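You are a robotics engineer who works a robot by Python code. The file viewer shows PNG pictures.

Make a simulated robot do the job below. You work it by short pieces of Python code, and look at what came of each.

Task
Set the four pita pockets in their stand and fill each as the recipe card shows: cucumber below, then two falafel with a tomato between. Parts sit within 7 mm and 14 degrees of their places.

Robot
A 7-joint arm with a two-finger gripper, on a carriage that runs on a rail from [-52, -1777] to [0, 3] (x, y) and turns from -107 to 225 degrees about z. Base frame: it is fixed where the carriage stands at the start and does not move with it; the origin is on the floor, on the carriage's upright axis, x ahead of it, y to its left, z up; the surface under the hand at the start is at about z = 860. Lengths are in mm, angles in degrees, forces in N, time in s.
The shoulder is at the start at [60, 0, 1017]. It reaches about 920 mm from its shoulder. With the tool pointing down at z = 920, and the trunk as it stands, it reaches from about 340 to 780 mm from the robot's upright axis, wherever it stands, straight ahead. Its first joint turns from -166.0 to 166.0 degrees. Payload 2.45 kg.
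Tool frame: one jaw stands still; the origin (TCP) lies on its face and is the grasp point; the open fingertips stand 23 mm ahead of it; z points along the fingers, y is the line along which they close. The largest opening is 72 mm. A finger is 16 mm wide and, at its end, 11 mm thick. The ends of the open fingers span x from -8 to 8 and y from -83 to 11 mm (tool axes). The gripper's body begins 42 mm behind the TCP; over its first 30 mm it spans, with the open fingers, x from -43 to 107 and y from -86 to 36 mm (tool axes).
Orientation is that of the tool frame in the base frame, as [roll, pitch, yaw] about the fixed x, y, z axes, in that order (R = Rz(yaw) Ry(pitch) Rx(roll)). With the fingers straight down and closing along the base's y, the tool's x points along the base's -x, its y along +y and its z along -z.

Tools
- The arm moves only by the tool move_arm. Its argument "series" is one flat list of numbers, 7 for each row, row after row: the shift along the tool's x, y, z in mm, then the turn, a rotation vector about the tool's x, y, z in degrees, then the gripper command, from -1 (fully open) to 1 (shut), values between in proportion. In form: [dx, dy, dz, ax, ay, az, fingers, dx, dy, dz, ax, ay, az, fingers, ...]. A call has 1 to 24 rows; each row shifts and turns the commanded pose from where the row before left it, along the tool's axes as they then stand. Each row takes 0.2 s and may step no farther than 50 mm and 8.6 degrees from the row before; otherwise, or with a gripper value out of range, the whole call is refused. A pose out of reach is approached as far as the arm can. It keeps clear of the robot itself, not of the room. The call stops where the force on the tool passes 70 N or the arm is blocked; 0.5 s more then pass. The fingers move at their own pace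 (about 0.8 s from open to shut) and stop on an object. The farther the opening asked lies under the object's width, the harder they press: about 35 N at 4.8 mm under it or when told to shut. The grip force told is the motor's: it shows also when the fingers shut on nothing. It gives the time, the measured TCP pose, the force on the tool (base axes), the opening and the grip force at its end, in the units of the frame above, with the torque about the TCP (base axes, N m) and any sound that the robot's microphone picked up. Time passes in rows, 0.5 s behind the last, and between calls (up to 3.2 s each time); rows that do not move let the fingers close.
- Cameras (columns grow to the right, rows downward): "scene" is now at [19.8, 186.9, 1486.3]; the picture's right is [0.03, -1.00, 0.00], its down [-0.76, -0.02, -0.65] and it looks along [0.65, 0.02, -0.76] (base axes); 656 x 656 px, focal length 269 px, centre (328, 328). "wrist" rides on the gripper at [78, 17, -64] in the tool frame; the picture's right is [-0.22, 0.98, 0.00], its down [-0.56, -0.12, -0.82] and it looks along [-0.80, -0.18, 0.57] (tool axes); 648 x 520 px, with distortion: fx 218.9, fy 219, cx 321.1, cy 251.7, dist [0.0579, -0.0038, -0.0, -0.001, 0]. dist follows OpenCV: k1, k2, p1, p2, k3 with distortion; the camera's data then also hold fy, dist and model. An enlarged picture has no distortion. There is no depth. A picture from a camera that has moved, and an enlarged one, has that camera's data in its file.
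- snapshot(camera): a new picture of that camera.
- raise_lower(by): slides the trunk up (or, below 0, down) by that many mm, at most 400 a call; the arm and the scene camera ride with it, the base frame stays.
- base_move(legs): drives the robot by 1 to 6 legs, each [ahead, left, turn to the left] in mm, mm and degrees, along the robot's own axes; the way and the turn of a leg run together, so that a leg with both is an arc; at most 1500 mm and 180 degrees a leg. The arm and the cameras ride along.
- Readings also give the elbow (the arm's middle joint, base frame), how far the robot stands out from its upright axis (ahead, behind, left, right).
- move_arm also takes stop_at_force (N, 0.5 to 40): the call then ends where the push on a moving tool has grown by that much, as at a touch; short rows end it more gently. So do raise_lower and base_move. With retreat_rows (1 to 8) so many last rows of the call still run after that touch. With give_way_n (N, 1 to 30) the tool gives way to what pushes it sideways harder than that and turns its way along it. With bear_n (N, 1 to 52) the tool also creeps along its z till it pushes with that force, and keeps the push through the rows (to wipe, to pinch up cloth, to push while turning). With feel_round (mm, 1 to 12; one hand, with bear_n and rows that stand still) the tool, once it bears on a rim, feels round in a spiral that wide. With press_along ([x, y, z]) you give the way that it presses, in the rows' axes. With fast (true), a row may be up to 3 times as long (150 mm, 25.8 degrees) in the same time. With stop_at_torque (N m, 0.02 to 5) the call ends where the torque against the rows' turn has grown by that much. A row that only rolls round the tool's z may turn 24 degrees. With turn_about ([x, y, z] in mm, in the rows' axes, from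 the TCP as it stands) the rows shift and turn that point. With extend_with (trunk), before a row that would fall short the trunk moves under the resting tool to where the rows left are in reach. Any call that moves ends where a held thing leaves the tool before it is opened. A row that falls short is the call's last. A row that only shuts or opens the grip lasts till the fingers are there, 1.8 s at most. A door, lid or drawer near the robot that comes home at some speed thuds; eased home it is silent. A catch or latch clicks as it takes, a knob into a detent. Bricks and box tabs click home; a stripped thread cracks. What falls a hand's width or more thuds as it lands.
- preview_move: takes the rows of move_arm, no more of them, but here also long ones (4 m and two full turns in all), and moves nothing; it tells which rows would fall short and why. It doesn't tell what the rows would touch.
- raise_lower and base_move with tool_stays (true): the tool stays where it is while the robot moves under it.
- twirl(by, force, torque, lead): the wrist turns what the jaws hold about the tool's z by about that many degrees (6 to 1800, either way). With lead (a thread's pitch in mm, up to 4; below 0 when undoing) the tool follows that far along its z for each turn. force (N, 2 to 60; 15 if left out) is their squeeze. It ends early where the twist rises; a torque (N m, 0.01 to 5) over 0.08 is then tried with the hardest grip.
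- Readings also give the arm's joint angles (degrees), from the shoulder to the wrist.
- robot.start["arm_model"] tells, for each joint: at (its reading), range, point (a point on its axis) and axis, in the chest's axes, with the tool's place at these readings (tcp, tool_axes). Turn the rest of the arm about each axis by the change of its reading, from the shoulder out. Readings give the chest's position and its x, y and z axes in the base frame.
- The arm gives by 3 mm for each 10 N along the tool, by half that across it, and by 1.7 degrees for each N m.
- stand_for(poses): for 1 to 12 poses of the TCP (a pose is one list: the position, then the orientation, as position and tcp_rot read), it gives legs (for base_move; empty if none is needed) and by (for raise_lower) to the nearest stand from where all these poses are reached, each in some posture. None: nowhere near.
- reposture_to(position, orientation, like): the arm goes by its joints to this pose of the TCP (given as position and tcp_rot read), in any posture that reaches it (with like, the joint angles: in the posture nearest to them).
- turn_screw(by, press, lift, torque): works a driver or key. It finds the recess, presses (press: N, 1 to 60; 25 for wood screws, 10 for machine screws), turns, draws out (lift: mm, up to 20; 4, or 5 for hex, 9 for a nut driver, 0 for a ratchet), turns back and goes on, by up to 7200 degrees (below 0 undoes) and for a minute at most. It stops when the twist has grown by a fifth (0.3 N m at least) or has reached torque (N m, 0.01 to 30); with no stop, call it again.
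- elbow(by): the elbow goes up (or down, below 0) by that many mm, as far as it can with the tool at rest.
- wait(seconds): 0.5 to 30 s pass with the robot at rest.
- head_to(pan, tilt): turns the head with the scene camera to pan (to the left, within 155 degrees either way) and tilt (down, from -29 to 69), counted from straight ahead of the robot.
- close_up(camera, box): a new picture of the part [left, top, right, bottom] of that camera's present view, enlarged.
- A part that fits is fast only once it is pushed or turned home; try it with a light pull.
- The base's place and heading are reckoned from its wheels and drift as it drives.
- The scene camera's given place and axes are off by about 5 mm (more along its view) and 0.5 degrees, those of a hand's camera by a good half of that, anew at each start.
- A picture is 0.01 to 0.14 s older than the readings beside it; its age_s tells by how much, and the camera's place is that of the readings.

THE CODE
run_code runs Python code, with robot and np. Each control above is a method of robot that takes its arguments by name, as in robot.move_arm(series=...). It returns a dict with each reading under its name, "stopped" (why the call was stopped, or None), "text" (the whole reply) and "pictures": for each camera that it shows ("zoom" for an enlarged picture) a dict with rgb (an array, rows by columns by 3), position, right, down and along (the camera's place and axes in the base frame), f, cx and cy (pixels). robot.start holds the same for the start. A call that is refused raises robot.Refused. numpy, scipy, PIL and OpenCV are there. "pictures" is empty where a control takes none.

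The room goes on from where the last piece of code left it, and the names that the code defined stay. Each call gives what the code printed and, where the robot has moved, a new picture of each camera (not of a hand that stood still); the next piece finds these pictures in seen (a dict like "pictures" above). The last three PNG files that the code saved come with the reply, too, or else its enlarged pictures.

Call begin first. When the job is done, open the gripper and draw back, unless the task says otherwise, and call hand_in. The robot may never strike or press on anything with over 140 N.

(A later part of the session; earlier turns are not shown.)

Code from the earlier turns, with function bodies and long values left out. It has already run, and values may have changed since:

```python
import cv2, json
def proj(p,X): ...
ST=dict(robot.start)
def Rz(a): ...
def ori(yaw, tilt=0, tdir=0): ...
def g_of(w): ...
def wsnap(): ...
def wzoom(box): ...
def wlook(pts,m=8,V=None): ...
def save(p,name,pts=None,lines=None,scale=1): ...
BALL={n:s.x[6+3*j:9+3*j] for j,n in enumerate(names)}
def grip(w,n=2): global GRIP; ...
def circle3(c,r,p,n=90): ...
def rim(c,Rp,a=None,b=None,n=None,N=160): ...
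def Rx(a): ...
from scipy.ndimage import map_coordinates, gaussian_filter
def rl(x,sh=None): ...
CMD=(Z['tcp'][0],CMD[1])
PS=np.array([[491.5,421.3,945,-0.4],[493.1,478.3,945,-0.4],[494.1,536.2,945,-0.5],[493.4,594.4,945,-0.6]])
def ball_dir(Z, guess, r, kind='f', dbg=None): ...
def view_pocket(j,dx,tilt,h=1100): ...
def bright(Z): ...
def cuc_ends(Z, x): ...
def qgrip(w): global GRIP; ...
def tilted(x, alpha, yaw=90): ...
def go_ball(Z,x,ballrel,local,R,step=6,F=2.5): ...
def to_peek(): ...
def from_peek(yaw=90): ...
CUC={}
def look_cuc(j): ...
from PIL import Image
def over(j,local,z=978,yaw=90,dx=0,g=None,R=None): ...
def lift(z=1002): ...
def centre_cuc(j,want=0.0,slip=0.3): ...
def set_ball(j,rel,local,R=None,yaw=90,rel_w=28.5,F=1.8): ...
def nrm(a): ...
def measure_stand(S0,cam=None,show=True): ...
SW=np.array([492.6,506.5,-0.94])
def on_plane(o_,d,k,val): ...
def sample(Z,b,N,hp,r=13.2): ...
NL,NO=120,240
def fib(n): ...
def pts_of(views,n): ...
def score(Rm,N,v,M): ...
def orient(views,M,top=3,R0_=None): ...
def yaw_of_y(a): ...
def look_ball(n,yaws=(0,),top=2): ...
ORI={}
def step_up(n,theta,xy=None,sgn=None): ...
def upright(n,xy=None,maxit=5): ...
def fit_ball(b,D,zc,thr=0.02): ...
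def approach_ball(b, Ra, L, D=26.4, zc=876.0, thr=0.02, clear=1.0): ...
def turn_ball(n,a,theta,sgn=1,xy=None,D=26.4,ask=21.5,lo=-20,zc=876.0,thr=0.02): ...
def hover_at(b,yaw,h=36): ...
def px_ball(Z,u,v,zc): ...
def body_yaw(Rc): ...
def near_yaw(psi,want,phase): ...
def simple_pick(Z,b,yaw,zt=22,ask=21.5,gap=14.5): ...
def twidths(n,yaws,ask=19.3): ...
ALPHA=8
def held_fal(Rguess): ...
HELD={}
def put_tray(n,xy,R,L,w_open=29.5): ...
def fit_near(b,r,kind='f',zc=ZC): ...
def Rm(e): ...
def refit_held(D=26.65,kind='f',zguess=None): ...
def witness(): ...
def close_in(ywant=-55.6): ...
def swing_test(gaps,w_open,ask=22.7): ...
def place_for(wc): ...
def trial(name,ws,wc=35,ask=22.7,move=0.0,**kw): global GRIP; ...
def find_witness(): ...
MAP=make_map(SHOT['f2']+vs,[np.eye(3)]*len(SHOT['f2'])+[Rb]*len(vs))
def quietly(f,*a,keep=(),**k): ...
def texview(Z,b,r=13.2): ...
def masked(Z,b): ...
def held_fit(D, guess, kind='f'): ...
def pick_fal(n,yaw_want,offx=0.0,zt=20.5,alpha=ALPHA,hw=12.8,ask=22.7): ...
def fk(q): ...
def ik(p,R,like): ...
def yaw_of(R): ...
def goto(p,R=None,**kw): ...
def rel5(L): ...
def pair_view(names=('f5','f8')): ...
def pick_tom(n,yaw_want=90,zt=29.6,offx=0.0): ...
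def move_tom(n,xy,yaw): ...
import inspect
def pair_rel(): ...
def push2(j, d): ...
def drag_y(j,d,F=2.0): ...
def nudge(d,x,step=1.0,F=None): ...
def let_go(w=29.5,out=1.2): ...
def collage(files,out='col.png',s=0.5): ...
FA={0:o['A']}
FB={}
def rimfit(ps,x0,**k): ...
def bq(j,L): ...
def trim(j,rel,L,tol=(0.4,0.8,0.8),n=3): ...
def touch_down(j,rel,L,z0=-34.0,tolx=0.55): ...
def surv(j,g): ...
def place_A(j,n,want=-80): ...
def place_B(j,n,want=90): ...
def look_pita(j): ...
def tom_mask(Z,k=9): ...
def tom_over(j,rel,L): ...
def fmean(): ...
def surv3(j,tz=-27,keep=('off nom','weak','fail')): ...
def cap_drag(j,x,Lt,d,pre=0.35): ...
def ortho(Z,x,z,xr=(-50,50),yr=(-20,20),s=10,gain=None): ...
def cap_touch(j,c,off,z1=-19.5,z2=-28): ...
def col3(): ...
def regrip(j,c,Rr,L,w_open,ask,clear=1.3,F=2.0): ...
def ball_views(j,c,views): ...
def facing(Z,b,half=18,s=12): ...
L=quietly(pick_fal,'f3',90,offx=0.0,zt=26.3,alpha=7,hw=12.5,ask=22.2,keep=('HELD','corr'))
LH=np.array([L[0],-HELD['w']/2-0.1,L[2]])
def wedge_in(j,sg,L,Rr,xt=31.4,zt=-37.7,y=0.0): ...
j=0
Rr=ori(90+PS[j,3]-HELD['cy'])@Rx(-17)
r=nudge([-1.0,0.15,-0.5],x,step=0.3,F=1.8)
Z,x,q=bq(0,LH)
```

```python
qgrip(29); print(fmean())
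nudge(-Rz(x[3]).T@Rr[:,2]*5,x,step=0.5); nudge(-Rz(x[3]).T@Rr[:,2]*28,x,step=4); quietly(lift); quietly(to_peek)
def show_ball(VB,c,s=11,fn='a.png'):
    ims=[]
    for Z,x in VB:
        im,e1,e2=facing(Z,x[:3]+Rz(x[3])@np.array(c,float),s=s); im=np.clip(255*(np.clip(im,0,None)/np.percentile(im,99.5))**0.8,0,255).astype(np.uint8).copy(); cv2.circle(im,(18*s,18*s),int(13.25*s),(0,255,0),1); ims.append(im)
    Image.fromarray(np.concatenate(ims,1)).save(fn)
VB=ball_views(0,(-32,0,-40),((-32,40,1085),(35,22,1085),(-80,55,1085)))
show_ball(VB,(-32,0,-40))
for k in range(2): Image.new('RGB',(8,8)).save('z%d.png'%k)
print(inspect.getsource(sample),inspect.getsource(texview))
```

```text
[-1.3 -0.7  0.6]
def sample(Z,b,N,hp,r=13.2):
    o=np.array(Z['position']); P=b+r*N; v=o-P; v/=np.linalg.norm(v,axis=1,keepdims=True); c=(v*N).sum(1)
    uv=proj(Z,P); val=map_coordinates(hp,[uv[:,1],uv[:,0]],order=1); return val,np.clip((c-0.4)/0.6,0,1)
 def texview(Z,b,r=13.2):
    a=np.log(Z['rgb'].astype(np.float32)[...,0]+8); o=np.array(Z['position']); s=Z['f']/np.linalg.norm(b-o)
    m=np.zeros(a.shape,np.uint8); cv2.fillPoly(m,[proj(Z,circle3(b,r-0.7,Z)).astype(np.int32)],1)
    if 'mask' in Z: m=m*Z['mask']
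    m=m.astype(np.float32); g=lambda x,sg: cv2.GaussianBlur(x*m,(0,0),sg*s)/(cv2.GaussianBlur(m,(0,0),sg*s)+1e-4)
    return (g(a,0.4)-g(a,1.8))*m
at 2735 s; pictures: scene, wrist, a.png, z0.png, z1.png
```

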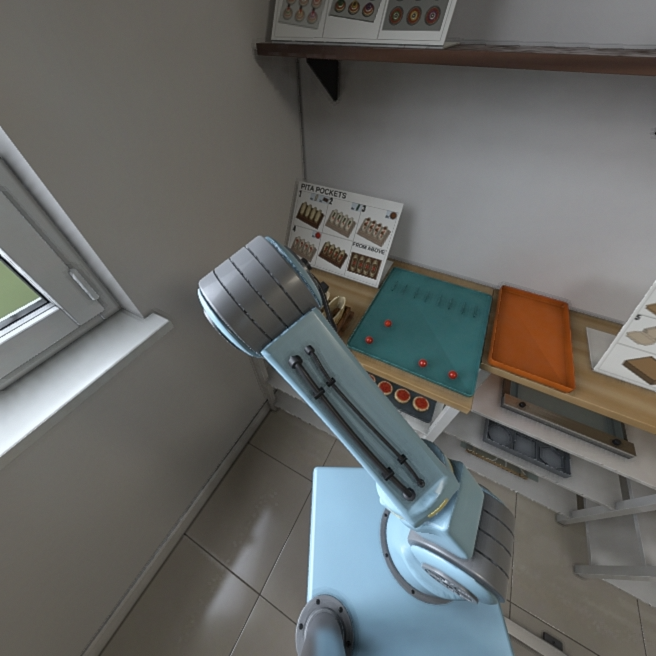

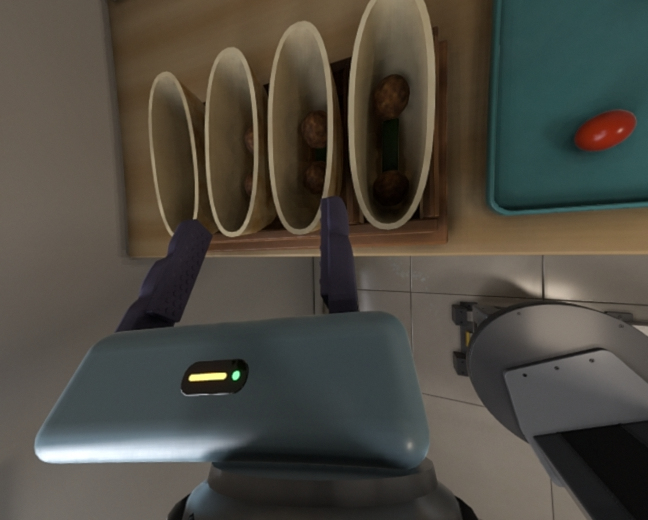

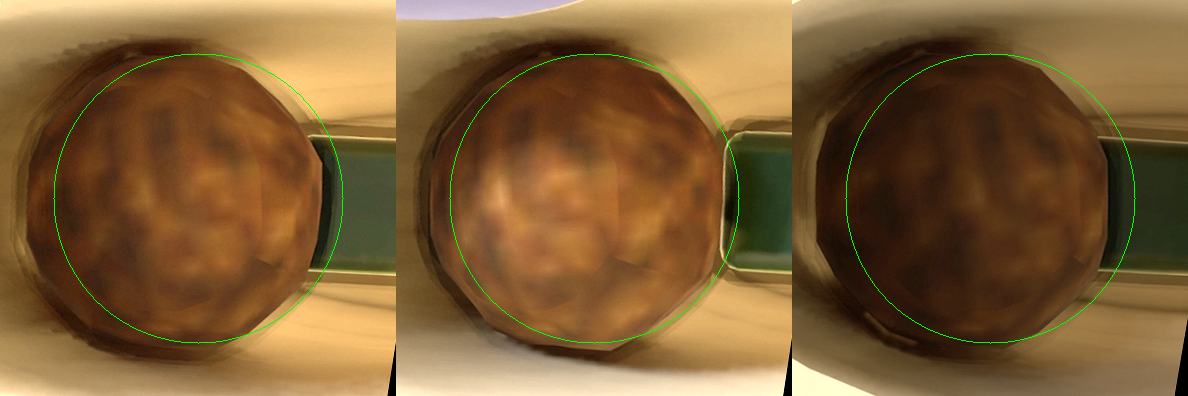

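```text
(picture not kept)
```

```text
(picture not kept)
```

```python
c,f,Rb=orient([(Z,x[:3]+Rz(x[3])@np.array([-34.2,0,-41.4])) for Z,x in VB],MAP,top=1)
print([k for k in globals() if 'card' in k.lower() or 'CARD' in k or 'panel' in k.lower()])
quietly(from_peek,0)
quietly(goto,[600,430,1030],ori(10,15,10),gain=0.15,quiet=True); quietly(goto,[680,450,1010],ori(10,18,10),gain=0.15,quiet=True,stop_at_force=4)
print(ST['joint angles'])
```

```text
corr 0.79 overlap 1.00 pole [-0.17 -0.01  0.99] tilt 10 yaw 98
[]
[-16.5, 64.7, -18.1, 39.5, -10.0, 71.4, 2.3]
at 2746 s; pictures: scene, wrist
```

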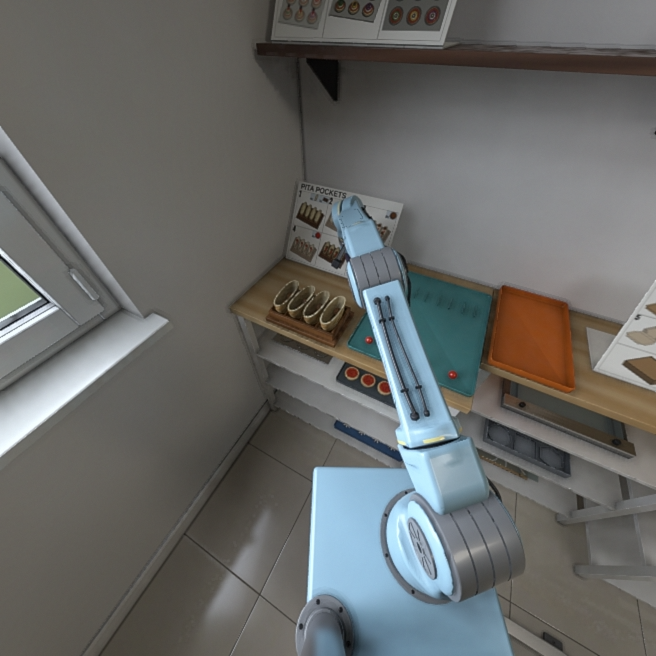

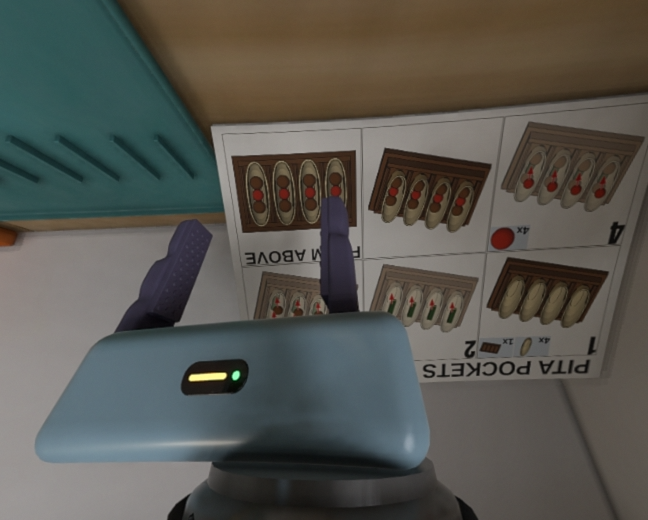

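```python
Z6=wzoom([225,140,365,250]); Image.fromarray(bright(Z6)['rgb'][::-1,::-1]).resize((1296,int(Z6['rgb'].shape[0]*2)),Image.BICUBIC).save('a.png')
Z5=wzoom([362,138,498,246]); Image.fromarray(bright(Z5)['rgb'][::-1,::-1]).resize((1296,int(Z5['rgb'].shape[0]*2)),Image.BICUBIC).save('b.png')
```

```text
Traceback (most recent call last):
  File "code239", line 1, in <module>
    Z6=wzoom([225,140,365,250]); Image.fromarray(bright(Z6)['rgb'][::-1,::-1]).resize((1296,int(Z6['rgb'].shape[0]*2)),Image.BICUBIC).save('a.png')
                                 ~~~~~~~~~~~~~~~^^^^^^^^^^^^^^^^^^^^^^^^^^^^^^
TypeError: Cannot handle this data type: (1, 1, 3), <f8
at 2746 s; pictures: 4413_zoom.png
```

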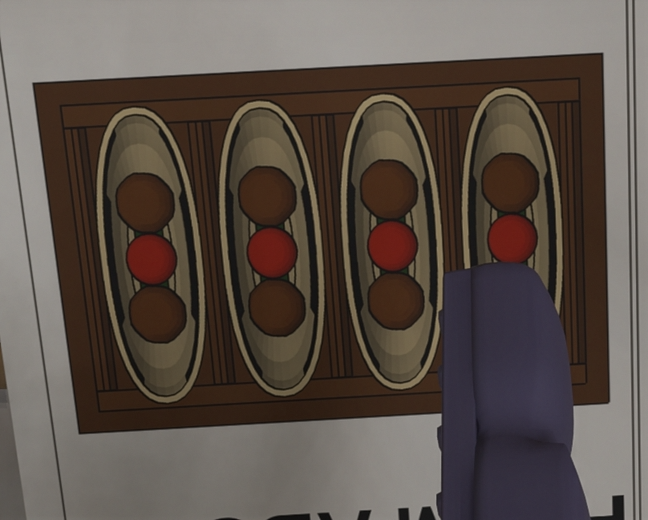

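```python
def blank(n=3):
    for k in range(n): Image.new('RGB',(8,8)).save('z%d.png'%k)
def regrip(j,c,Rr,L,w_open,clear=1.3,last=0.6,F=2.0):
    ax=Rz(PS[j,3]).T@Rr[:,2]; side=Rz(PS[j,3]).T@Rr[:,1]; c=np.array(c,float); c1=c+side*clear
    Z,x=quietly(over,j,L,R=Rr,dx=(c1-ax*45)[0],z=985,g=g_of(w_open))
    r=quietly(go_ball,Z,x,c1-ax*22,L,Rr,step=6); assert not r['stopped']
    Z,x,q=quietly(trim,j,c1-ax*13,L,tol=(0.5,0.9,1.0),n=3); print('pre',q)
    r=nudge(c1-ax*5-q,x,step=1.2,F=F); Z,x,q=bq(j,L); print('mid',bool(r['stopped']),q,r['wrist_force'])
    r=nudge(c+side*last-q,x,step=0.7,F=F); Z,x,q=bq(j,L); print('in',bool(r['stopped']),q,r['wrist_force'])
    return Z,x,q
def pull_out(x,Rr):
    ax=Rz(x[3]).T@Rr[:,2]; nudge(-ax*12,x,step=2); assert ST['grasp_force']>4,'lost'; nudge(-ax*25,x,step=6); quietly(lift); print('held',ST['width'],ST['grasp_force']); assert ST['grasp_force']>4
def recover(j,sg,name,xy,c=(33.5,-40.3)):
    Rr=tilted(PS[j],-20,90*sg); L=np.array([0,-13.4,26.2])
    Z,x,q=regrip(j,(sg*c[0],0,c[1]),Rr,L,27.2,clear=0,last=0); assert q[2]<c[1]+1.6
    r=grip(22); assert r['grasp_force']>5; pull_out(x,Rr)
    quietly(goto,[540,330,1005],Rr,gain=0.15,quiet=True)
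    return Rr,np.array([0,-ST['width']/2,26.2])
quietly(goto,[600,430,1030],ori(10,10,10),gain=0.15,quiet=True); quietly(goto,[520,420,1030],ori(90),gain=0.15,quiet=True)
Rr,L=recover(0,1,'f7',(620,100))
quietly(put_tray,'f7',(620,100),Rr,L,w_open=30)
vs,Rb=look_ball('f7',(90,),top=1); blank()
```

```text
pre [ 29.4   -0.13 -27.63]
mid False [ 31.54  -0.69 -36.42] [0.0, 0.0, 0.1]
!! weak (65, 0.2664805088211503)
in False [ 31.92   0.78 -39.8 ] [-1.0, 0.5, -0.1]
grip ask 22 -> 23.4 gf 13.3 F [-0.7, -1.1, 3.1] None
Traceback (most recent call last):
  File "code240", line 20, in <module>
    Rr,L=recover(0,1,'f7',(620,100))
         ~~~~~~~^^^^^^^^^^^^^^^^^^^^
  File "code240", line 16, in recover
    r=grip(22); assert r['grasp_force']>5; pull_out(x,Rr)
                                           ~~~~~~~~^^^^^^
  File "code240", line 12, in pull_out
    ax=Rz(x[3]).T@Rr[:,2]; nudge(-ax*12,x,step=2); assert ST['grasp_force']>4,'lost'; nudge(-ax*25,x,step=6); quietly(lift); print('held',ST['width'],ST['grasp_force']); assert ST['grasp_force']>4
                                                          ^^^^^^^^^^^^^^^^^^^
AssertionError: lost
at 2762 s; pictures: scene, wrist, pita.png
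```

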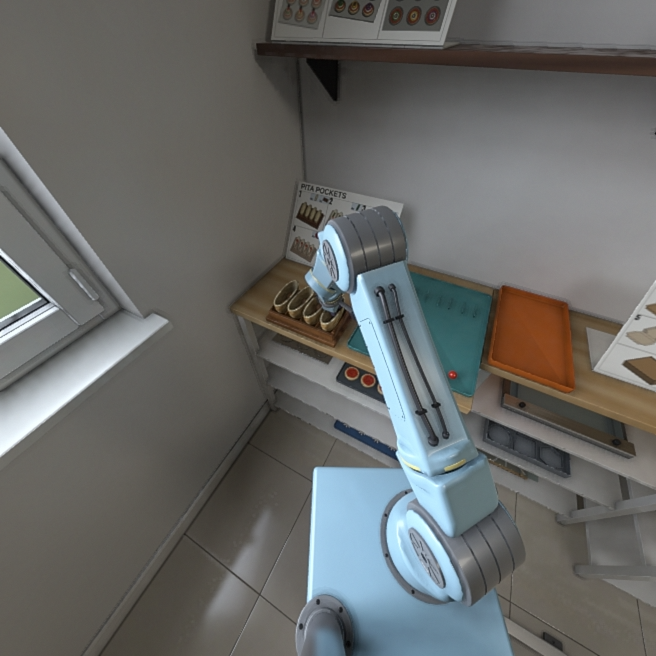

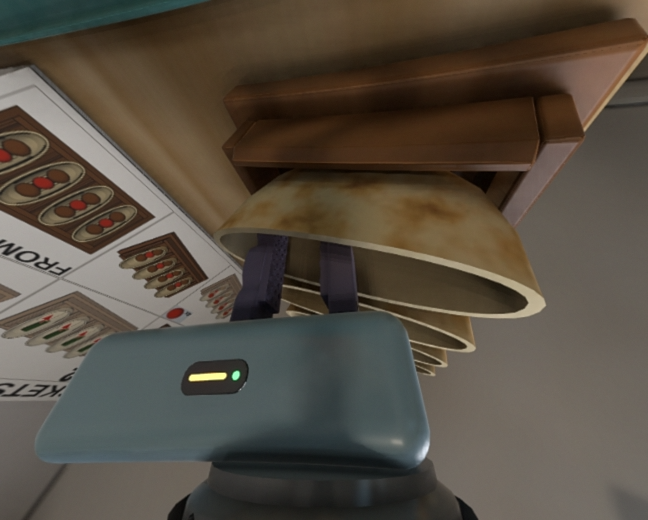

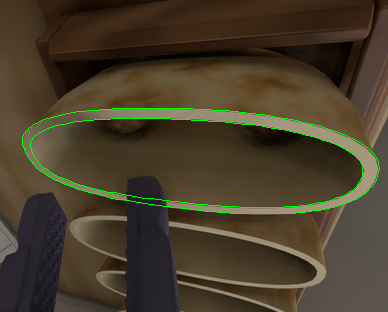

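```python
print(ST['width'],ST['grasp_force'],ST['stopped']); Rr=CMD[1]
quietly(goto,CMD[0]-Rr[:,2]*35,Rr,step=3,gain=0,quiet=True); quietly(lift); quietly(to_peek)
Z,x=view_pocket(0,5,30,1095); PS[0,:2]=x[:2]; PS[0,3]=x[3]; print(cuc_ends(Z,x))
V=wsnap(); Z=wlook(rim(x[:3],Rz(x[3])),2,V); Image.fromarray(ortho(Z,x,-41,xr=(-55,55),yr=(-20,20),s=9)).save('a.png')
S,off=measure_stand(SW,cam=[SW[0]+12,SW[1]+5,1200]); Image.open('a.png').save('b.png'); blank(2)
```

```text
26.0 1.5 stopped in row 5: the held thing left the tool; the commanded pose is now the measured one
rim [490.92 421.07 944.59  -0.93   0.     0.  ] n 259 mad 0.08 
(array([-21.21,  19.82]), array([-5.62,  5.55]))
stand [491.96 506.21  -1.04   1.02] res 0.4 match [0.6  0.82 0.62 0.56 0.95 0.83]
[[-1.8  -0.12  0.14]
 [-1.36  0.22 -2.1 ]
 [-0.33 -1.01 -3.04]
 [-1.19 -0.96  2.84]]
at 2771 s; pictures: scene, wrist, b.png, z0.png, z1.png
```

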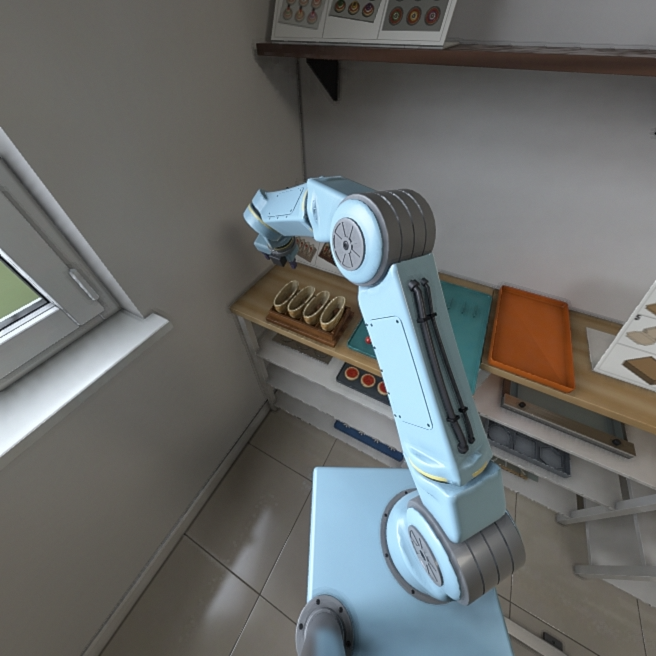

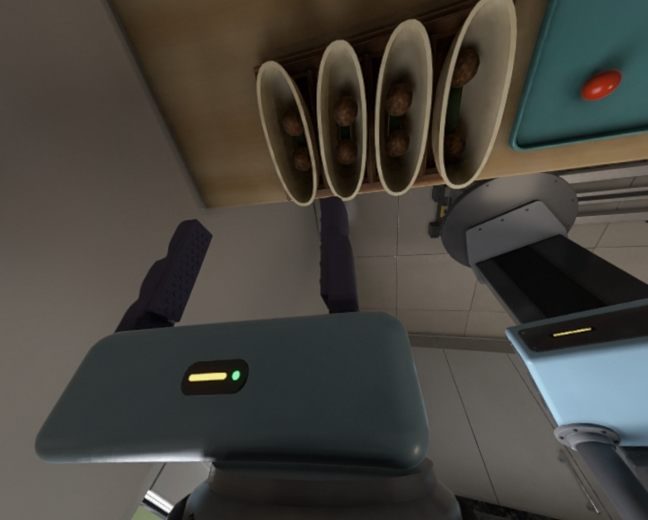

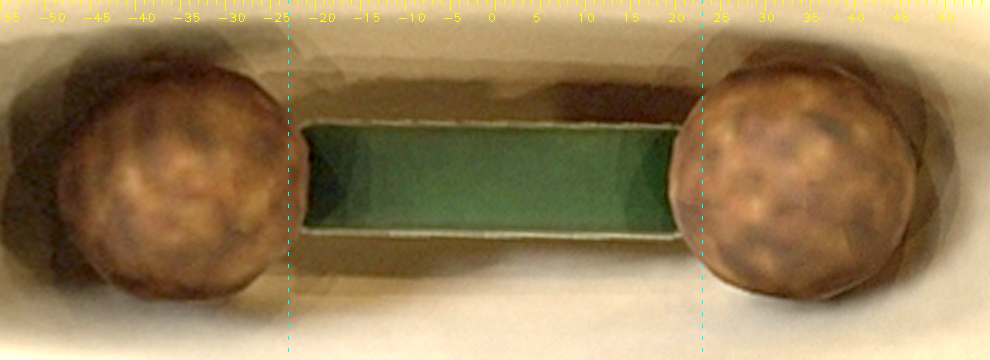

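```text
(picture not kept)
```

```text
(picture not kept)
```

```python
def regrip(j,c,Rr,L,w_open,clear=1.3,last=0.6,F=2.0,look=True):
    ax=Rz(PS[j,3]).T@Rr[:,2]; side=Rz(PS[j,3]).T@Rr[:,1]; c=np.array(c,float); c1=c+side*clear
    Z,x=quietly(over,j,L,R=Rr,dx=(c1-ax*45)[0],z=985,g=g_of(w_open))
    r=quietly(go_ball,Z,x,c1-ax*25,L,Rr,step=6); assert not r['stopped']
    Z,x,q=quietly(trim,j,c1-ax*15,L,tol=(0.4,0.7,0.8),n=4); print('pre',q); p0=CMD[0].copy(); q0=q
    r=nudge(c1-ax*5-q,x,step=1.2,F=F); print('mid',bool(r['stopped']),r['wrist_force'])
    if look: Z,x,q=bq(j,L); print(q)
    else: q=c1-ax*5
    if not r['stopped']: r=nudge(c+side*last-q,x,step=0.6,F=F)
    qd=q0+Rz(x[3]).T@(CMD[0]-p0); Z,x2,q=bq(j,L); print('in',bool(r['stopped']),'seen',q,'reckoned',qd,r['wrist_force'])
    return Z,x,(q if look else qd)
def recover(j,sg,c=(33.2,-40.6),tl=25,zt=25.0):
    Rr=tilted(PS[j],-tl,90*sg); L=np.array([0,-13.6,zt])
    Z,x,q=regrip(j,(sg*c[0],0,c[1]),Rr,L,27.6,clear=0,last=0,look=False)
    r=grip(22.2); assert r['grasp_force']>5
    if r['width']<24.0: print('!! shallow'); return None
    pull_out(x,Rr)
    quietly(goto,[540,330,1005],Rr,gain=0.15,quiet=True)
    return Rr,np.array([0,-ST['width']/2,zt+0.7])
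quietly(from_peek,90)
res=recover(0,1); blank()
if res:
    Rr,L=res; quietly(put_tray,'f7',(620,100),Rr,L,w_open=30)
    vs,Rb=look_ball('f7',(90,),top=1); blank()
```

```text
pre [ 27.02   0.03 -26.4 ]
mid False [0.1, 0.0, 0.1]
in True seen [ 32.72   0.38 -39.3 ] reckoned [ 32.28   1.08 -38.22] [-1.0, 0.6, -0.4]
grip ask 22.2 -> 24.6 gf 17.7 F [0.5, 0.6, -0.7] None
held 24.6 18.1
ball [621.23 102.67 876.2 ] D 26.45 q 0.009
   corr 0.90 overlap 0.56 pole [0.89 0.17 0.43] tilt 65 yaw -91
at 2804 s; pictures: scene, wrist, z0.png, z1.png, z2.png
```

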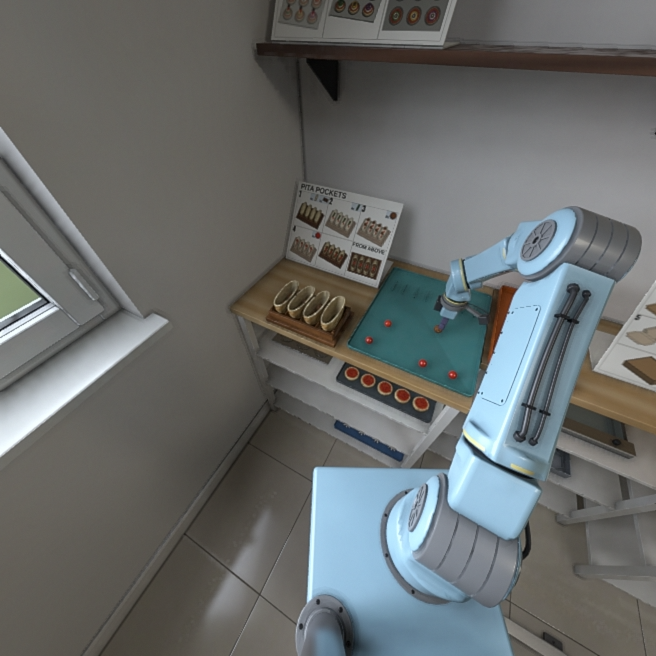

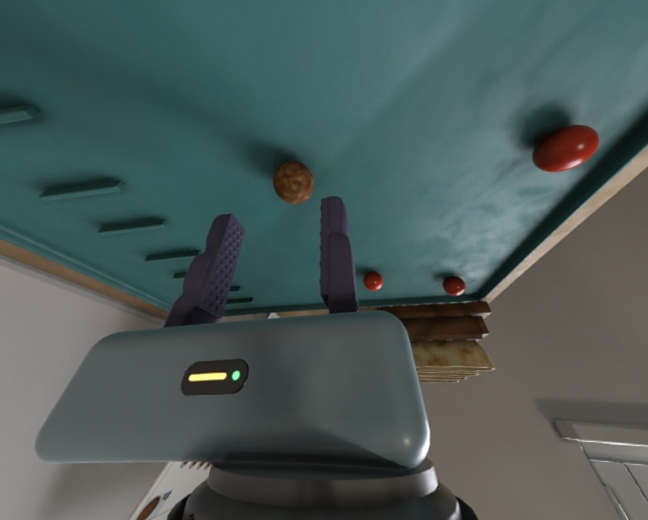

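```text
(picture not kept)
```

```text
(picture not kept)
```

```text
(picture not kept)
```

```python
quietly(upright,'f7',keep=('==','corr'))
print(ORI['f7'][:,2],BALL['f7'])
p,Rc_=CMD; quietly(goto,[p[0],p[1],1005],Rc_,step=25,gain=0.15,quiet=True); quietly(goto,[520,350,1010],ori(0),gain=0.15,quiet=True)
res=recover(0,-1,c=(34.3,-40.2)); blank()
if res:
    Rr,L=res; quietly(goto,[600,200,990],ori(-45)@Rx(20),gain=0.15,quiet=True); quietly(put_tray,'f3',(610,180),ori(-45)@Rx(17),L,w_open=30)
    vs,Rb=look_ball('f3',(0,),top=1); blank()
```

```text
== f7 lat -25 turn 28
   corr 0.92 overlap 0.71 pole [0.59 0.1  0.8 ] tilt 37 yaw -93
   corr 0.40 overlap 0.87 pole [-0.09 -0.71  0.69] tilt 46 yaw -103
== f7 lat -53 turn 35
   corr 0.95 overlap 0.99 pole [0. 0. 1.] tilt 0 yaw -94
   corr 0.36 overlap 0.96 pole [-0.05  0.2   0.98] tilt 12 yaw 85
[0. 0. 1.] [621.24 101.51 876.2 ]
pre [-27.7   -0.51 -26.66]
mid False [0.3, -0.2, 0.2]
in True seen [-34.6    0.18 -39.03] reckoned [-35.67  -2.17 -38.52] [-0.5, 0.2, 0.7]
grip ask 22.2 -> 24.2 gf 15.4 F [0.8, 0.0, 1.3] None
held 24.2 15.5
ball [606.58 179.54 876.2 ] D 26.86 q 0.01
   corr 0.80 overlap 1.00 pole [-0.51 -0.31  0.8 ] tilt 37 yaw 152
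at 2883 s; pictures: scene, wrist, z0.png, z1.png, z2.png
```

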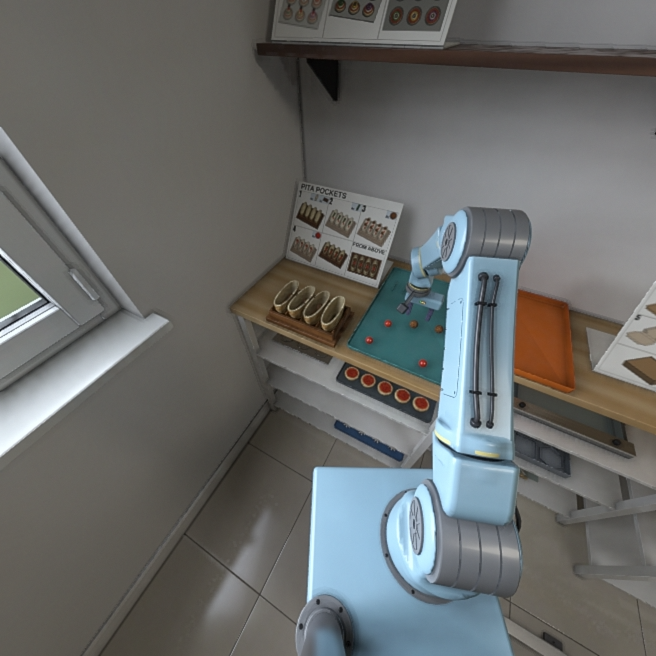

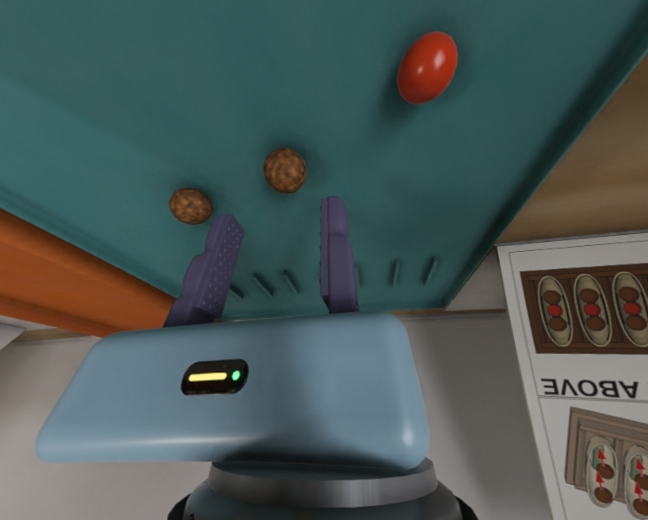

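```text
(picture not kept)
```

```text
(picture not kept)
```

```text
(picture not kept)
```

```python
quietly(upright,'f3',keep=('==',)); print(ORI['f3'][:,2],BALL['f3'])
from scipy.optimize import minimize
NF=fib(5000); NF=NF[NF[:,2]>0.1]
def mapval(Q):
    i=(np.arcsin(np.clip(Q[:,2],-1,1))/np.pi+0.5)*NL-0.5; k=(np.arctan2(Q[:,1],Q[:,0])/(2*np.pi)+0.5)*NO-0.5
    return map_coordinates(MAP[0],[np.clip(i,0,NL-1),k],order=1,mode='grid-wrap'),map_coordinates(MAP[1].astype(float),[np.clip(i,0,NL-1),k],order=1,mode='grid-wrap')
def tex_fit(Z,x,c,yaw0=None):
    Rp=Rz(x[3]); b0=x[:3]+Rp@np.array(c,float); Z=dict(Z,mask=(1-tom_mask(Z,3)).astype(np.uint8)); hp=texview(Z,b0,12.8)
    def corr(v,N=NF):
        val,w=sample(Z,b0+Rp@np.array([v[0],v[1],0]),N,hp); m,wm=mapval(N@Rz(v[2])); w=w*wm
        return (m*val*w).sum()/np.sqrt((m*m*w).sum()*(val*val*w).sum()+1e-12)
    ys=np.arange(0,360,4.) if yaw0 is None else [yaw0-6,yaw0,yaw0+6]
    g=[(corr([a,b_,y_],NF[::4]),a,b_,y_) for y_ in ys for a in (-1.2,0,1.2) for b_ in (-1.2,0,1.2)]; v=max(g)[1:]
    s=minimize(lambda v:-corr(v),v,method='Nelder-Mead',options=dict(initial_simplex=np.array(v)+np.array([[0,0,0],[.6,0,0],[0,.6,0],[0,0,3]]),xatol=0.02,fatol=1e-4))
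    return np.array([c[0]+s.x[0],c[1]+s.x[1]]),s.x[2],-s.fun
YW={}
def top(j,g,views=((0,32,1085),),show=True):
    res={k:[] for k in g}
    for dx,tl,h in views:
        Z,x=quietly(view_pocket,j,dx,tl,h); PS[j,:2]=x[:2]; PS[j,3]=x[3]; Ls=[]
        for k,c in g.items():
            if k=='T':
                b=x[:3]+Rz(x[3])@np.array([c[0],c[1],-39.0]); o_,d,gb,info=ball_dir(Z,b,11.5,'t'); p=Rz(x[3]).T@(on_plane(o_,d,2,x[2]-39.0)-x[:3]); res[k].append([p[0],p[1],0,info[2]]); r_=11.5
            else:
                p,yw,cr=tex_fit(Z,x,[c[0],c[1],-37.1]); p,yw,cr=tex_fit(Z,x,[p[0],p[1],-37.1],yw); res[k].append([p[0],p[1],(yw-x[3]+9.5+22.5)%45-22.5,cr]); p=np.r_[p,-37.1]; r_=13.3
            Ls.append(circle3(x[:3]+Rz(x[3])@p,r_,Z))
    if show: save(bright(Z),'top.png',lines=Ls)
    out={k:np.mean(v,0) for k,v in res.items()}
    print('pocket',j,'  '.join('%s x %.2f y %.2f yaw %.0f q %.2f (sd %.2f)'%(k,*v,np.std(np.array(res[k])[:,0])) for k,v in out.items())); return out
p,Rc_=CMD; quietly(goto,[p[0],p[1],1005],Rc_,step=25,gain=0.15,quiet=True); quietly(goto,[520,350,1020],ori(60),gain=0.15,quiet=True); quietly(to_peek)
V2=((0,32,1085),(10,28,1095),(-10,36,1090))
for j in (1,2,3): top(j,{'A':FA[j],'B':FB[j]},V2); print('   outline',FA[j][:2],FB[j][:2])
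look_cuc(0); S,off=measure_stand(SW,cam=[SW[0]+12,SW[1]+5,1200]); Image.open('top.png').save('b.png'); blank(2)
```

```text
== f3 lat -53 turn 35
[0. 0. 1.] [608.48 178.86 876.2 ]
pocket 1 A x 20.13 y -0.92 yaw 20 q 0.78 (sd 0.01)  B x -20.02 y -1.41 yaw 19 q 0.89 (sd 0.01)
   outline [19.59 -0.52] [-20.04  -1.29]
pocket 2 A x 19.75 y -1.66 yaw 19 q 0.77 (sd 0.01)  B x -20.55 y -0.76 yaw 19 q 0.68 (sd 0.04)
   outline [19.45 -1.56] [-20.55  -0.74]
pocket 3 A x 20.10 y -1.26 yaw 19 q 0.64 (sd 0.03)  B x -19.94 y -0.46 yaw 21 q 0.77 (sd 0.02)
   outline [20.01 -1.27] [-19.71  -0.5 ]
rim [489.25 421.63 944.06   1.24   0.     0.  ] n 270 mad 0.09 
pocket 0 rel slot [-1.94  0.62] cucumber centre [ 1.12 -0.13] size 44.0 11.1
stand [492.31 506.85  -1.03   1.02] res 0.4 match [0.6  0.84 0.63 0.56 0.95 0.87]
[[-2.16 -0.51  2.42]
 [-1.36  0.22 -2.09]
 [-0.34 -0.91 -3.04]
 [-1.2  -0.87  2.85]]
at 2919 s; pictures: scene, wrist, b.png, z0.png, z1.png
```

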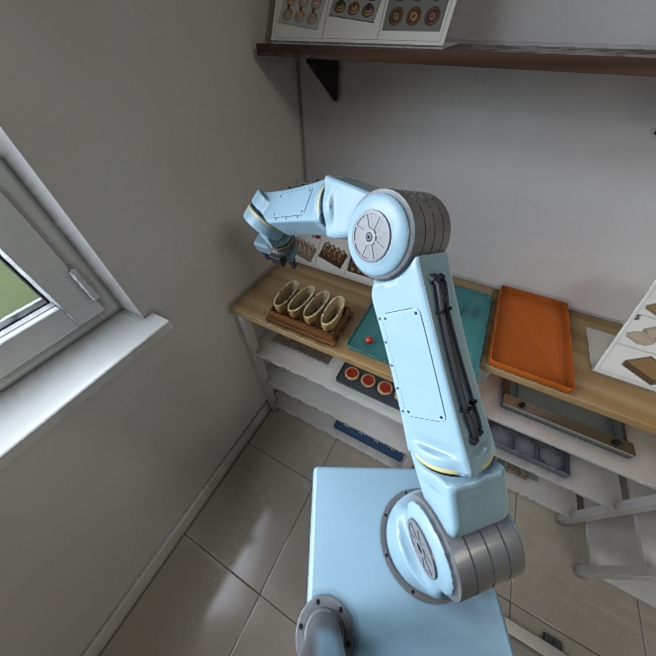

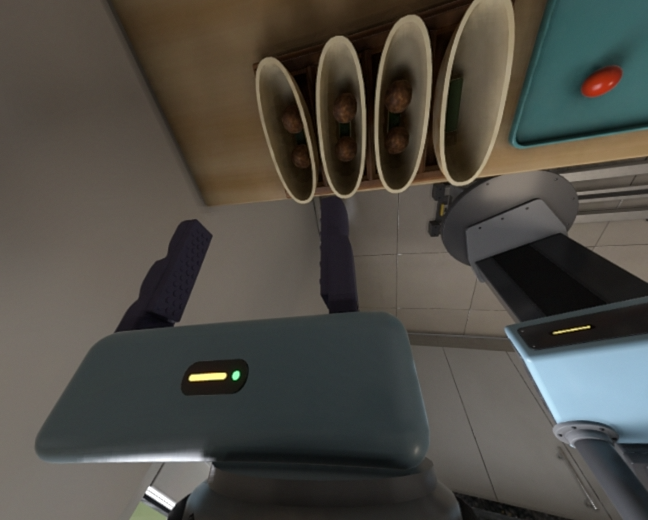

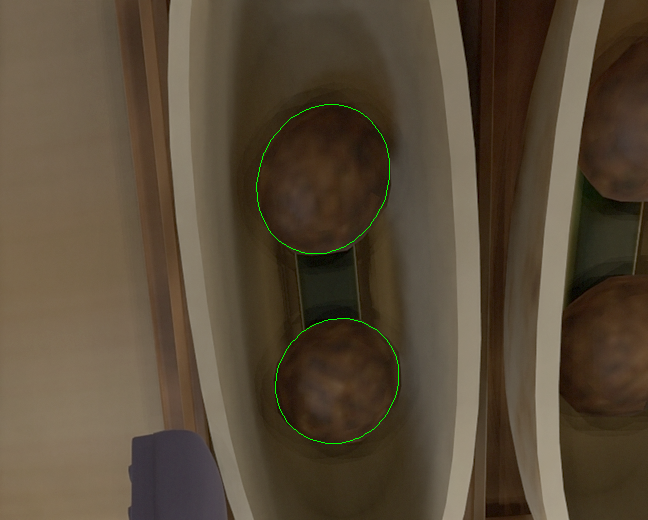

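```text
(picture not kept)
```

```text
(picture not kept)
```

```python
exec(inspect.getsource(top).replace("(yw-x[3]+9.5+22.5)%45-22.5","(yw-x[3]-9.5+22.5)%45-22.5")) 
def push_out(j,d,zt=-27,x0=-64):
    # the leading edge of the shut fingertips pushes the pita's near end from outside
    Rr=ori(90+PS[j,3])@Rx(30); Lt=np.array([0,-13.0,21.0])
    Z,x=quietly(over,j,Lt,R=Rr,dx=-95,z=985,g=g_of(2))
    r=quietly(go_ball,Z,x,[-80,0,-8],Lt,Rr,step=6); assert not r['stopped']
    Z,x,q=bq(j,Lt); r=nudge(np.array([x0-3,0,zt])-q,x,step=2.5,F=2.5); assert not r['stopped']
    Z,x,q0=quietly(trim,j,[x0,0,zt],Lt,tol=(1,0.5,1),n=2); print('start',q0,x[:4]); cmd=0; moved=0; hist=[0]
    for it in range(14):
        stp=float(np.clip(d-moved,0.5,1.2)); r=nudge([stp,0,0],x,step=0.4,F=2.5); cmd+=stp
        Z,x,q=bq(j,Lt); moved=cmd-(q[0]-q0[0]); print('  ',q,x[3].round(1),'moved %.1f'%moved,bool(r['stopped']))
        if moved>d-0.3 or r['stopped']: break
    save(Z,'a.png',lines=rl(x)); nudge([-6,0,2],x,step=1.5); nudge([-12,0,25],x,step=6); quietly(lift)
quietly(from_peek,90)
push_out(0,2.2)
quietly(to_peek); look_cuc(0); S,off=measure_stand(SW,cam=[SW[0]+12,SW[1]+5,1200]); Image.open('a.png').save('b.png'); blank(2)
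```

```text
start [-63.74  -0.17 -27.19] [490.61 421.1  945.13   1.24]
   [-63.78  -0.47 -27.07] 0.5 moved 1.2 False
   [-63.14  -0.   -28.29] 0.6 moved 1.6 False
   [-63.97  -0.24 -26.72] 1.0 moved 3.0 False
rim [491.98 420.65 944.21   1.36   0.     0.  ] n 259 mad 0.08 
pocket 0 rel slot [ 0.78 -0.36] cucumber centre [ 1.03 -0.21] size 44.0 11.0
stand [491.71 506.82  -1.03   1.02] res 0.7 match [0.6  0.84 0.62 0.59 0.95 0.83]
[[ 0.76 -0.42  2.37]
 [-1.28  0.26 -2.1 ]
 [-0.29 -0.9  -3.05]
 [-1.15 -0.82  2.85]]
at 2942 s; pictures: scene, wrist, b.png, z0.png, z1.png
```

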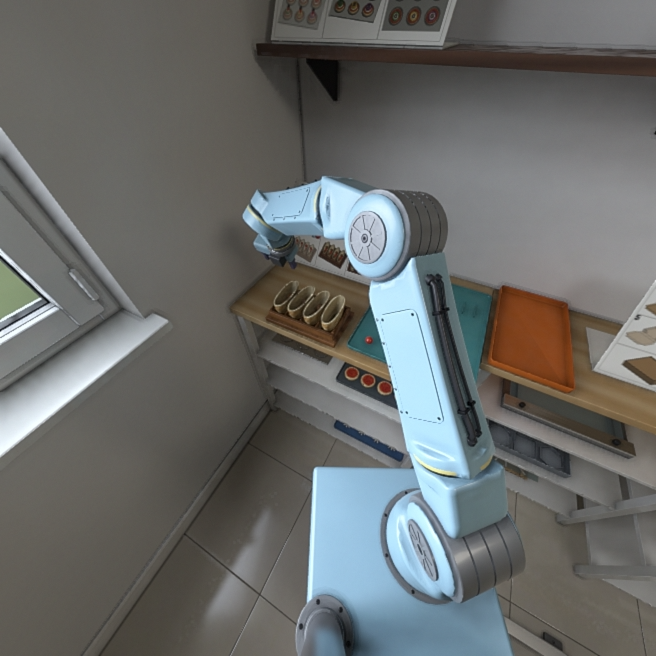

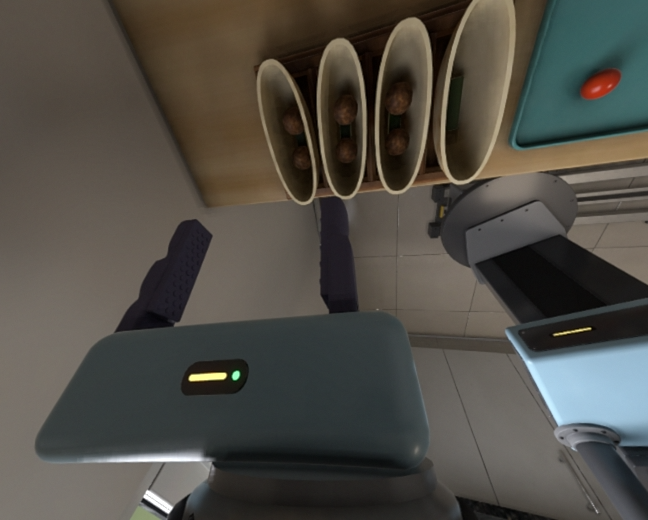

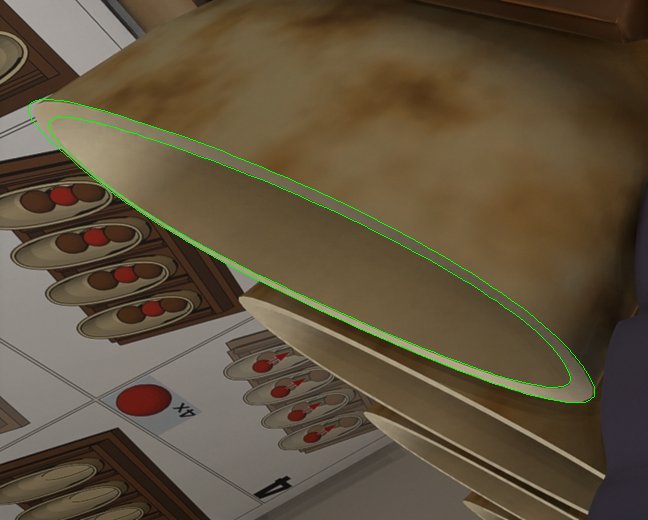

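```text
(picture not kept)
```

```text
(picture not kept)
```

```python
quietly(from_peek,90); quietly(centre_cuc,0,0.45,keep=('start','pita')); quietly(to_peek)
def cuc_fine(j,views=V2):
    out=[]
    for dx,tl,h in views:
        Z,x=quietly(view_pocket,j,dx,tl,h); PS[j,:2]=x[:2]; PS[j,3]=x[3]
        xs=np.arange(-28,28,0.05); ys=np.arange(-3,3,0.25); X_,Y_=np.meshgrid(xs,ys); P=x[:3]+np.stack([X_.ravel(),Y_.ravel(),np.full(X_.size,-50.4)],1)@Rz(x[3]).T; uv=proj(Z,P)
        a=Z['rgb'].astype(float); ch=[map_coordinates(a[...,k],[uv[:,1],uv[:,0]],order=1).reshape(X_.shape).mean(0) for k in range(2)]
        g=ch[0]/ch[1]; lo=np.median(g[np.abs(xs)<15]); m=g<(lo+np.median(g[np.abs(xs)>25]))/2; i=np.nonzero(m)[0]; out.append([xs[i[0]],xs[i[-1]]])
    out=np.array(out); print('cucumber ends',out.round(2).tolist(),'centre %.2f'%out.mean()); CUC[j][0]=out.mean()
    Image.fromarray(ortho(Z,x,-50.4,xr=(-30,30),yr=(-10,10),s=18)).save('a.png'); return out.mean(0)
e=cuc_fine(0); S,off=measure_stand(SW,cam=[SW[0]+12,SW[1]+5,1200]); Image.open('a.png').save('b.png'); blank(2)
```

```text
pocket 0 start [  0.13   1.34 -25.92] pita [492.76 418.39 947.04   0.22]
    [ -1.05   0.91 -25.88] pita [492.57 419.37 945.98   0.21] [-0.1, -0.8, 0.8]
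cucumber ends [[-22.15, 23.15], [-22.1, 23.15], [-22.1, 23.1]] centre 0.51
stand [491.66 506.73  -0.94   1.02] res 0.7 match [0.6  0.83 0.62 0.58 0.95 0.84]
[[ 0.61 -0.62  2.35]
 [-1.34  0.18 -2.11]
 [-0.3  -0.95 -3.03]
 [-1.11 -0.94  2.84]]
at 2964 s; pictures: scene, wrist, b.png, z0.png, z1.png
```

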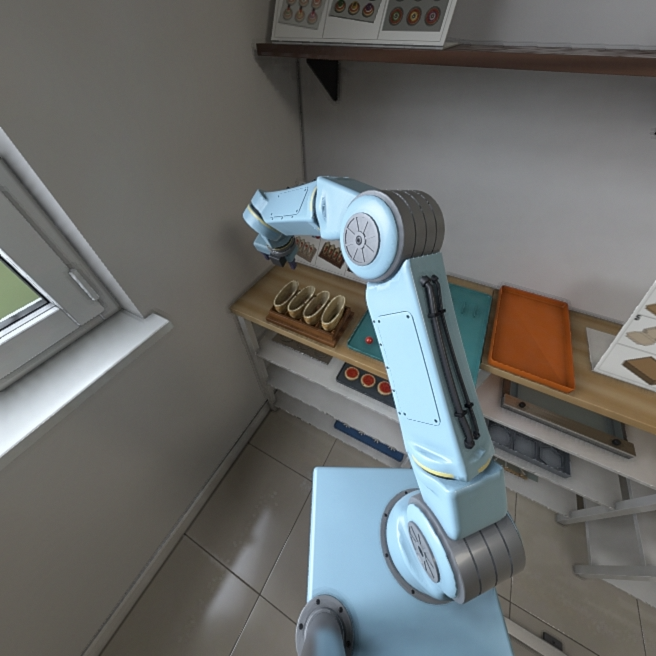

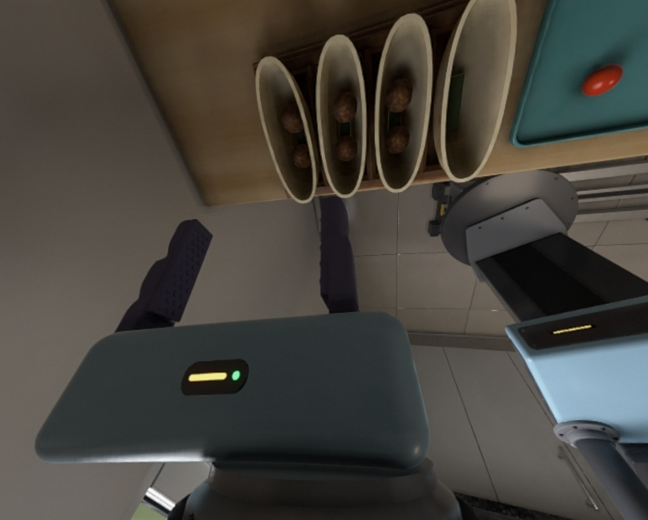

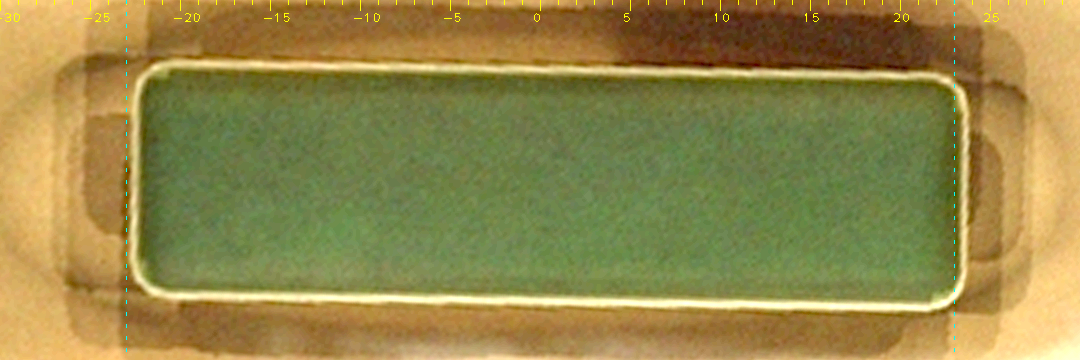

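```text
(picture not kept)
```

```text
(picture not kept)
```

```python
def place_A(j,n,rel,want=-80):
    quietly(from_peek,0)
    L=quietly(pick_fal,n,want,offx=-2.2,keep=('HELD',)); L=np.array([L[0],-HELD['w']/2-0.1,L[2]])
    assert abs(HELD['lean']).max()<5 and abs(HELD['cy'])<6
    Rr=ori(-90+PS[j,3]-HELD['cy'])@Rx(-ALPHA)
    Z,x,q,Rr=quietly(set_ball,j,rel,L,R=Rr,keep=('point',))
    Z,x,q=touch_down(j,rel,L); assert abs(q[0]-rel[0])<0.9 and q[2]<-35.2
    let_go(); quietly(to_peek)
    o=top(j,{'A':(rel[0]-0.4,rel[1])},V2[:2]); FA[j]=o['A']
place_A(0,'f7',[21.6,-2.4]); blank(2)
```

```text
HELD f7 w 25.3 gf 19.5 L [ -2.61 -12.58  20.87] z est [20.8 21. ] q 0.03 corr 0.82 lean x,y [ 0.3 -0.1] corner off -0.2
   point rel [ 15.68  -0.62 -19.14]
   point rel [ 21.64  -2.33 -32.59]
  at [ 21.65  -2.34 -32.59]
  at [ 22.15  -1.85 -33.86]
  at [ 21.65  -1.98 -34.07]
touch True [ 21.26  -1.89 -35.75] [0.4, 0.1, 0.2]
touch True [ 21.2   -1.96 -35.74] [0.2, 0.4, 1.2]
pocket 0 A x 20.81 y -2.89 yaw 1 q 0.91 (sd 0.01)
at 3013 s; pictures: scene, wrist, top.png, z0.png, z1.png
```

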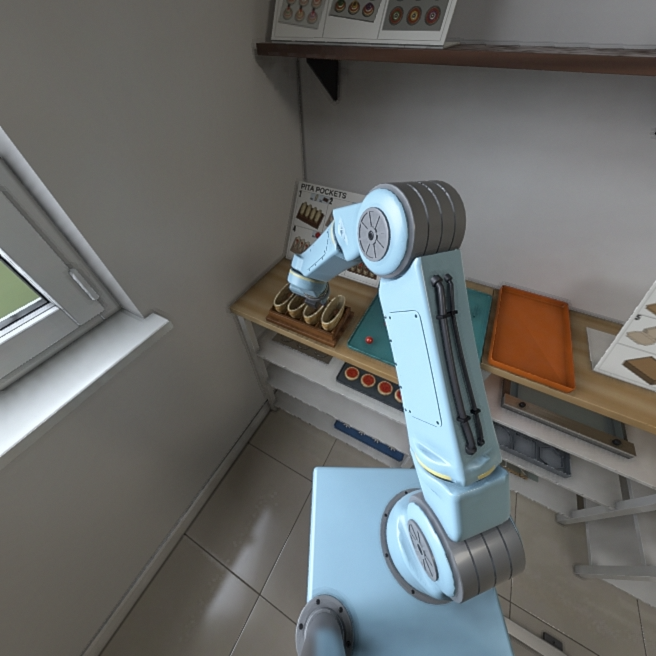

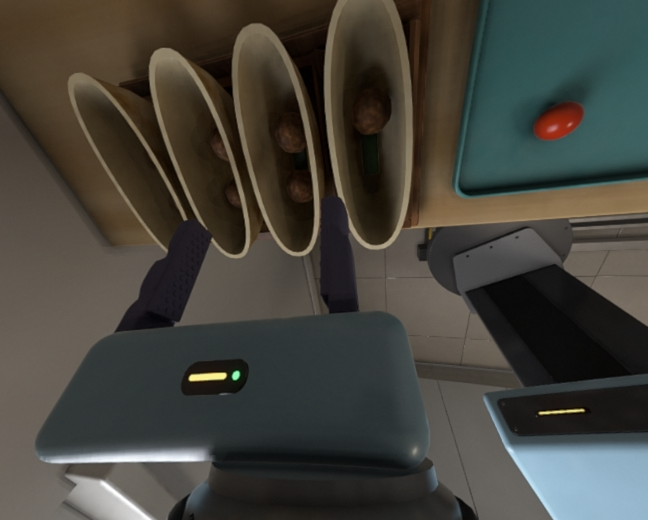

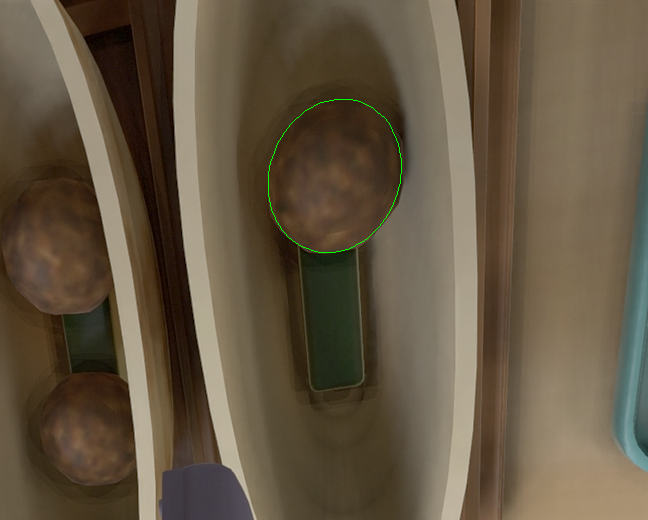

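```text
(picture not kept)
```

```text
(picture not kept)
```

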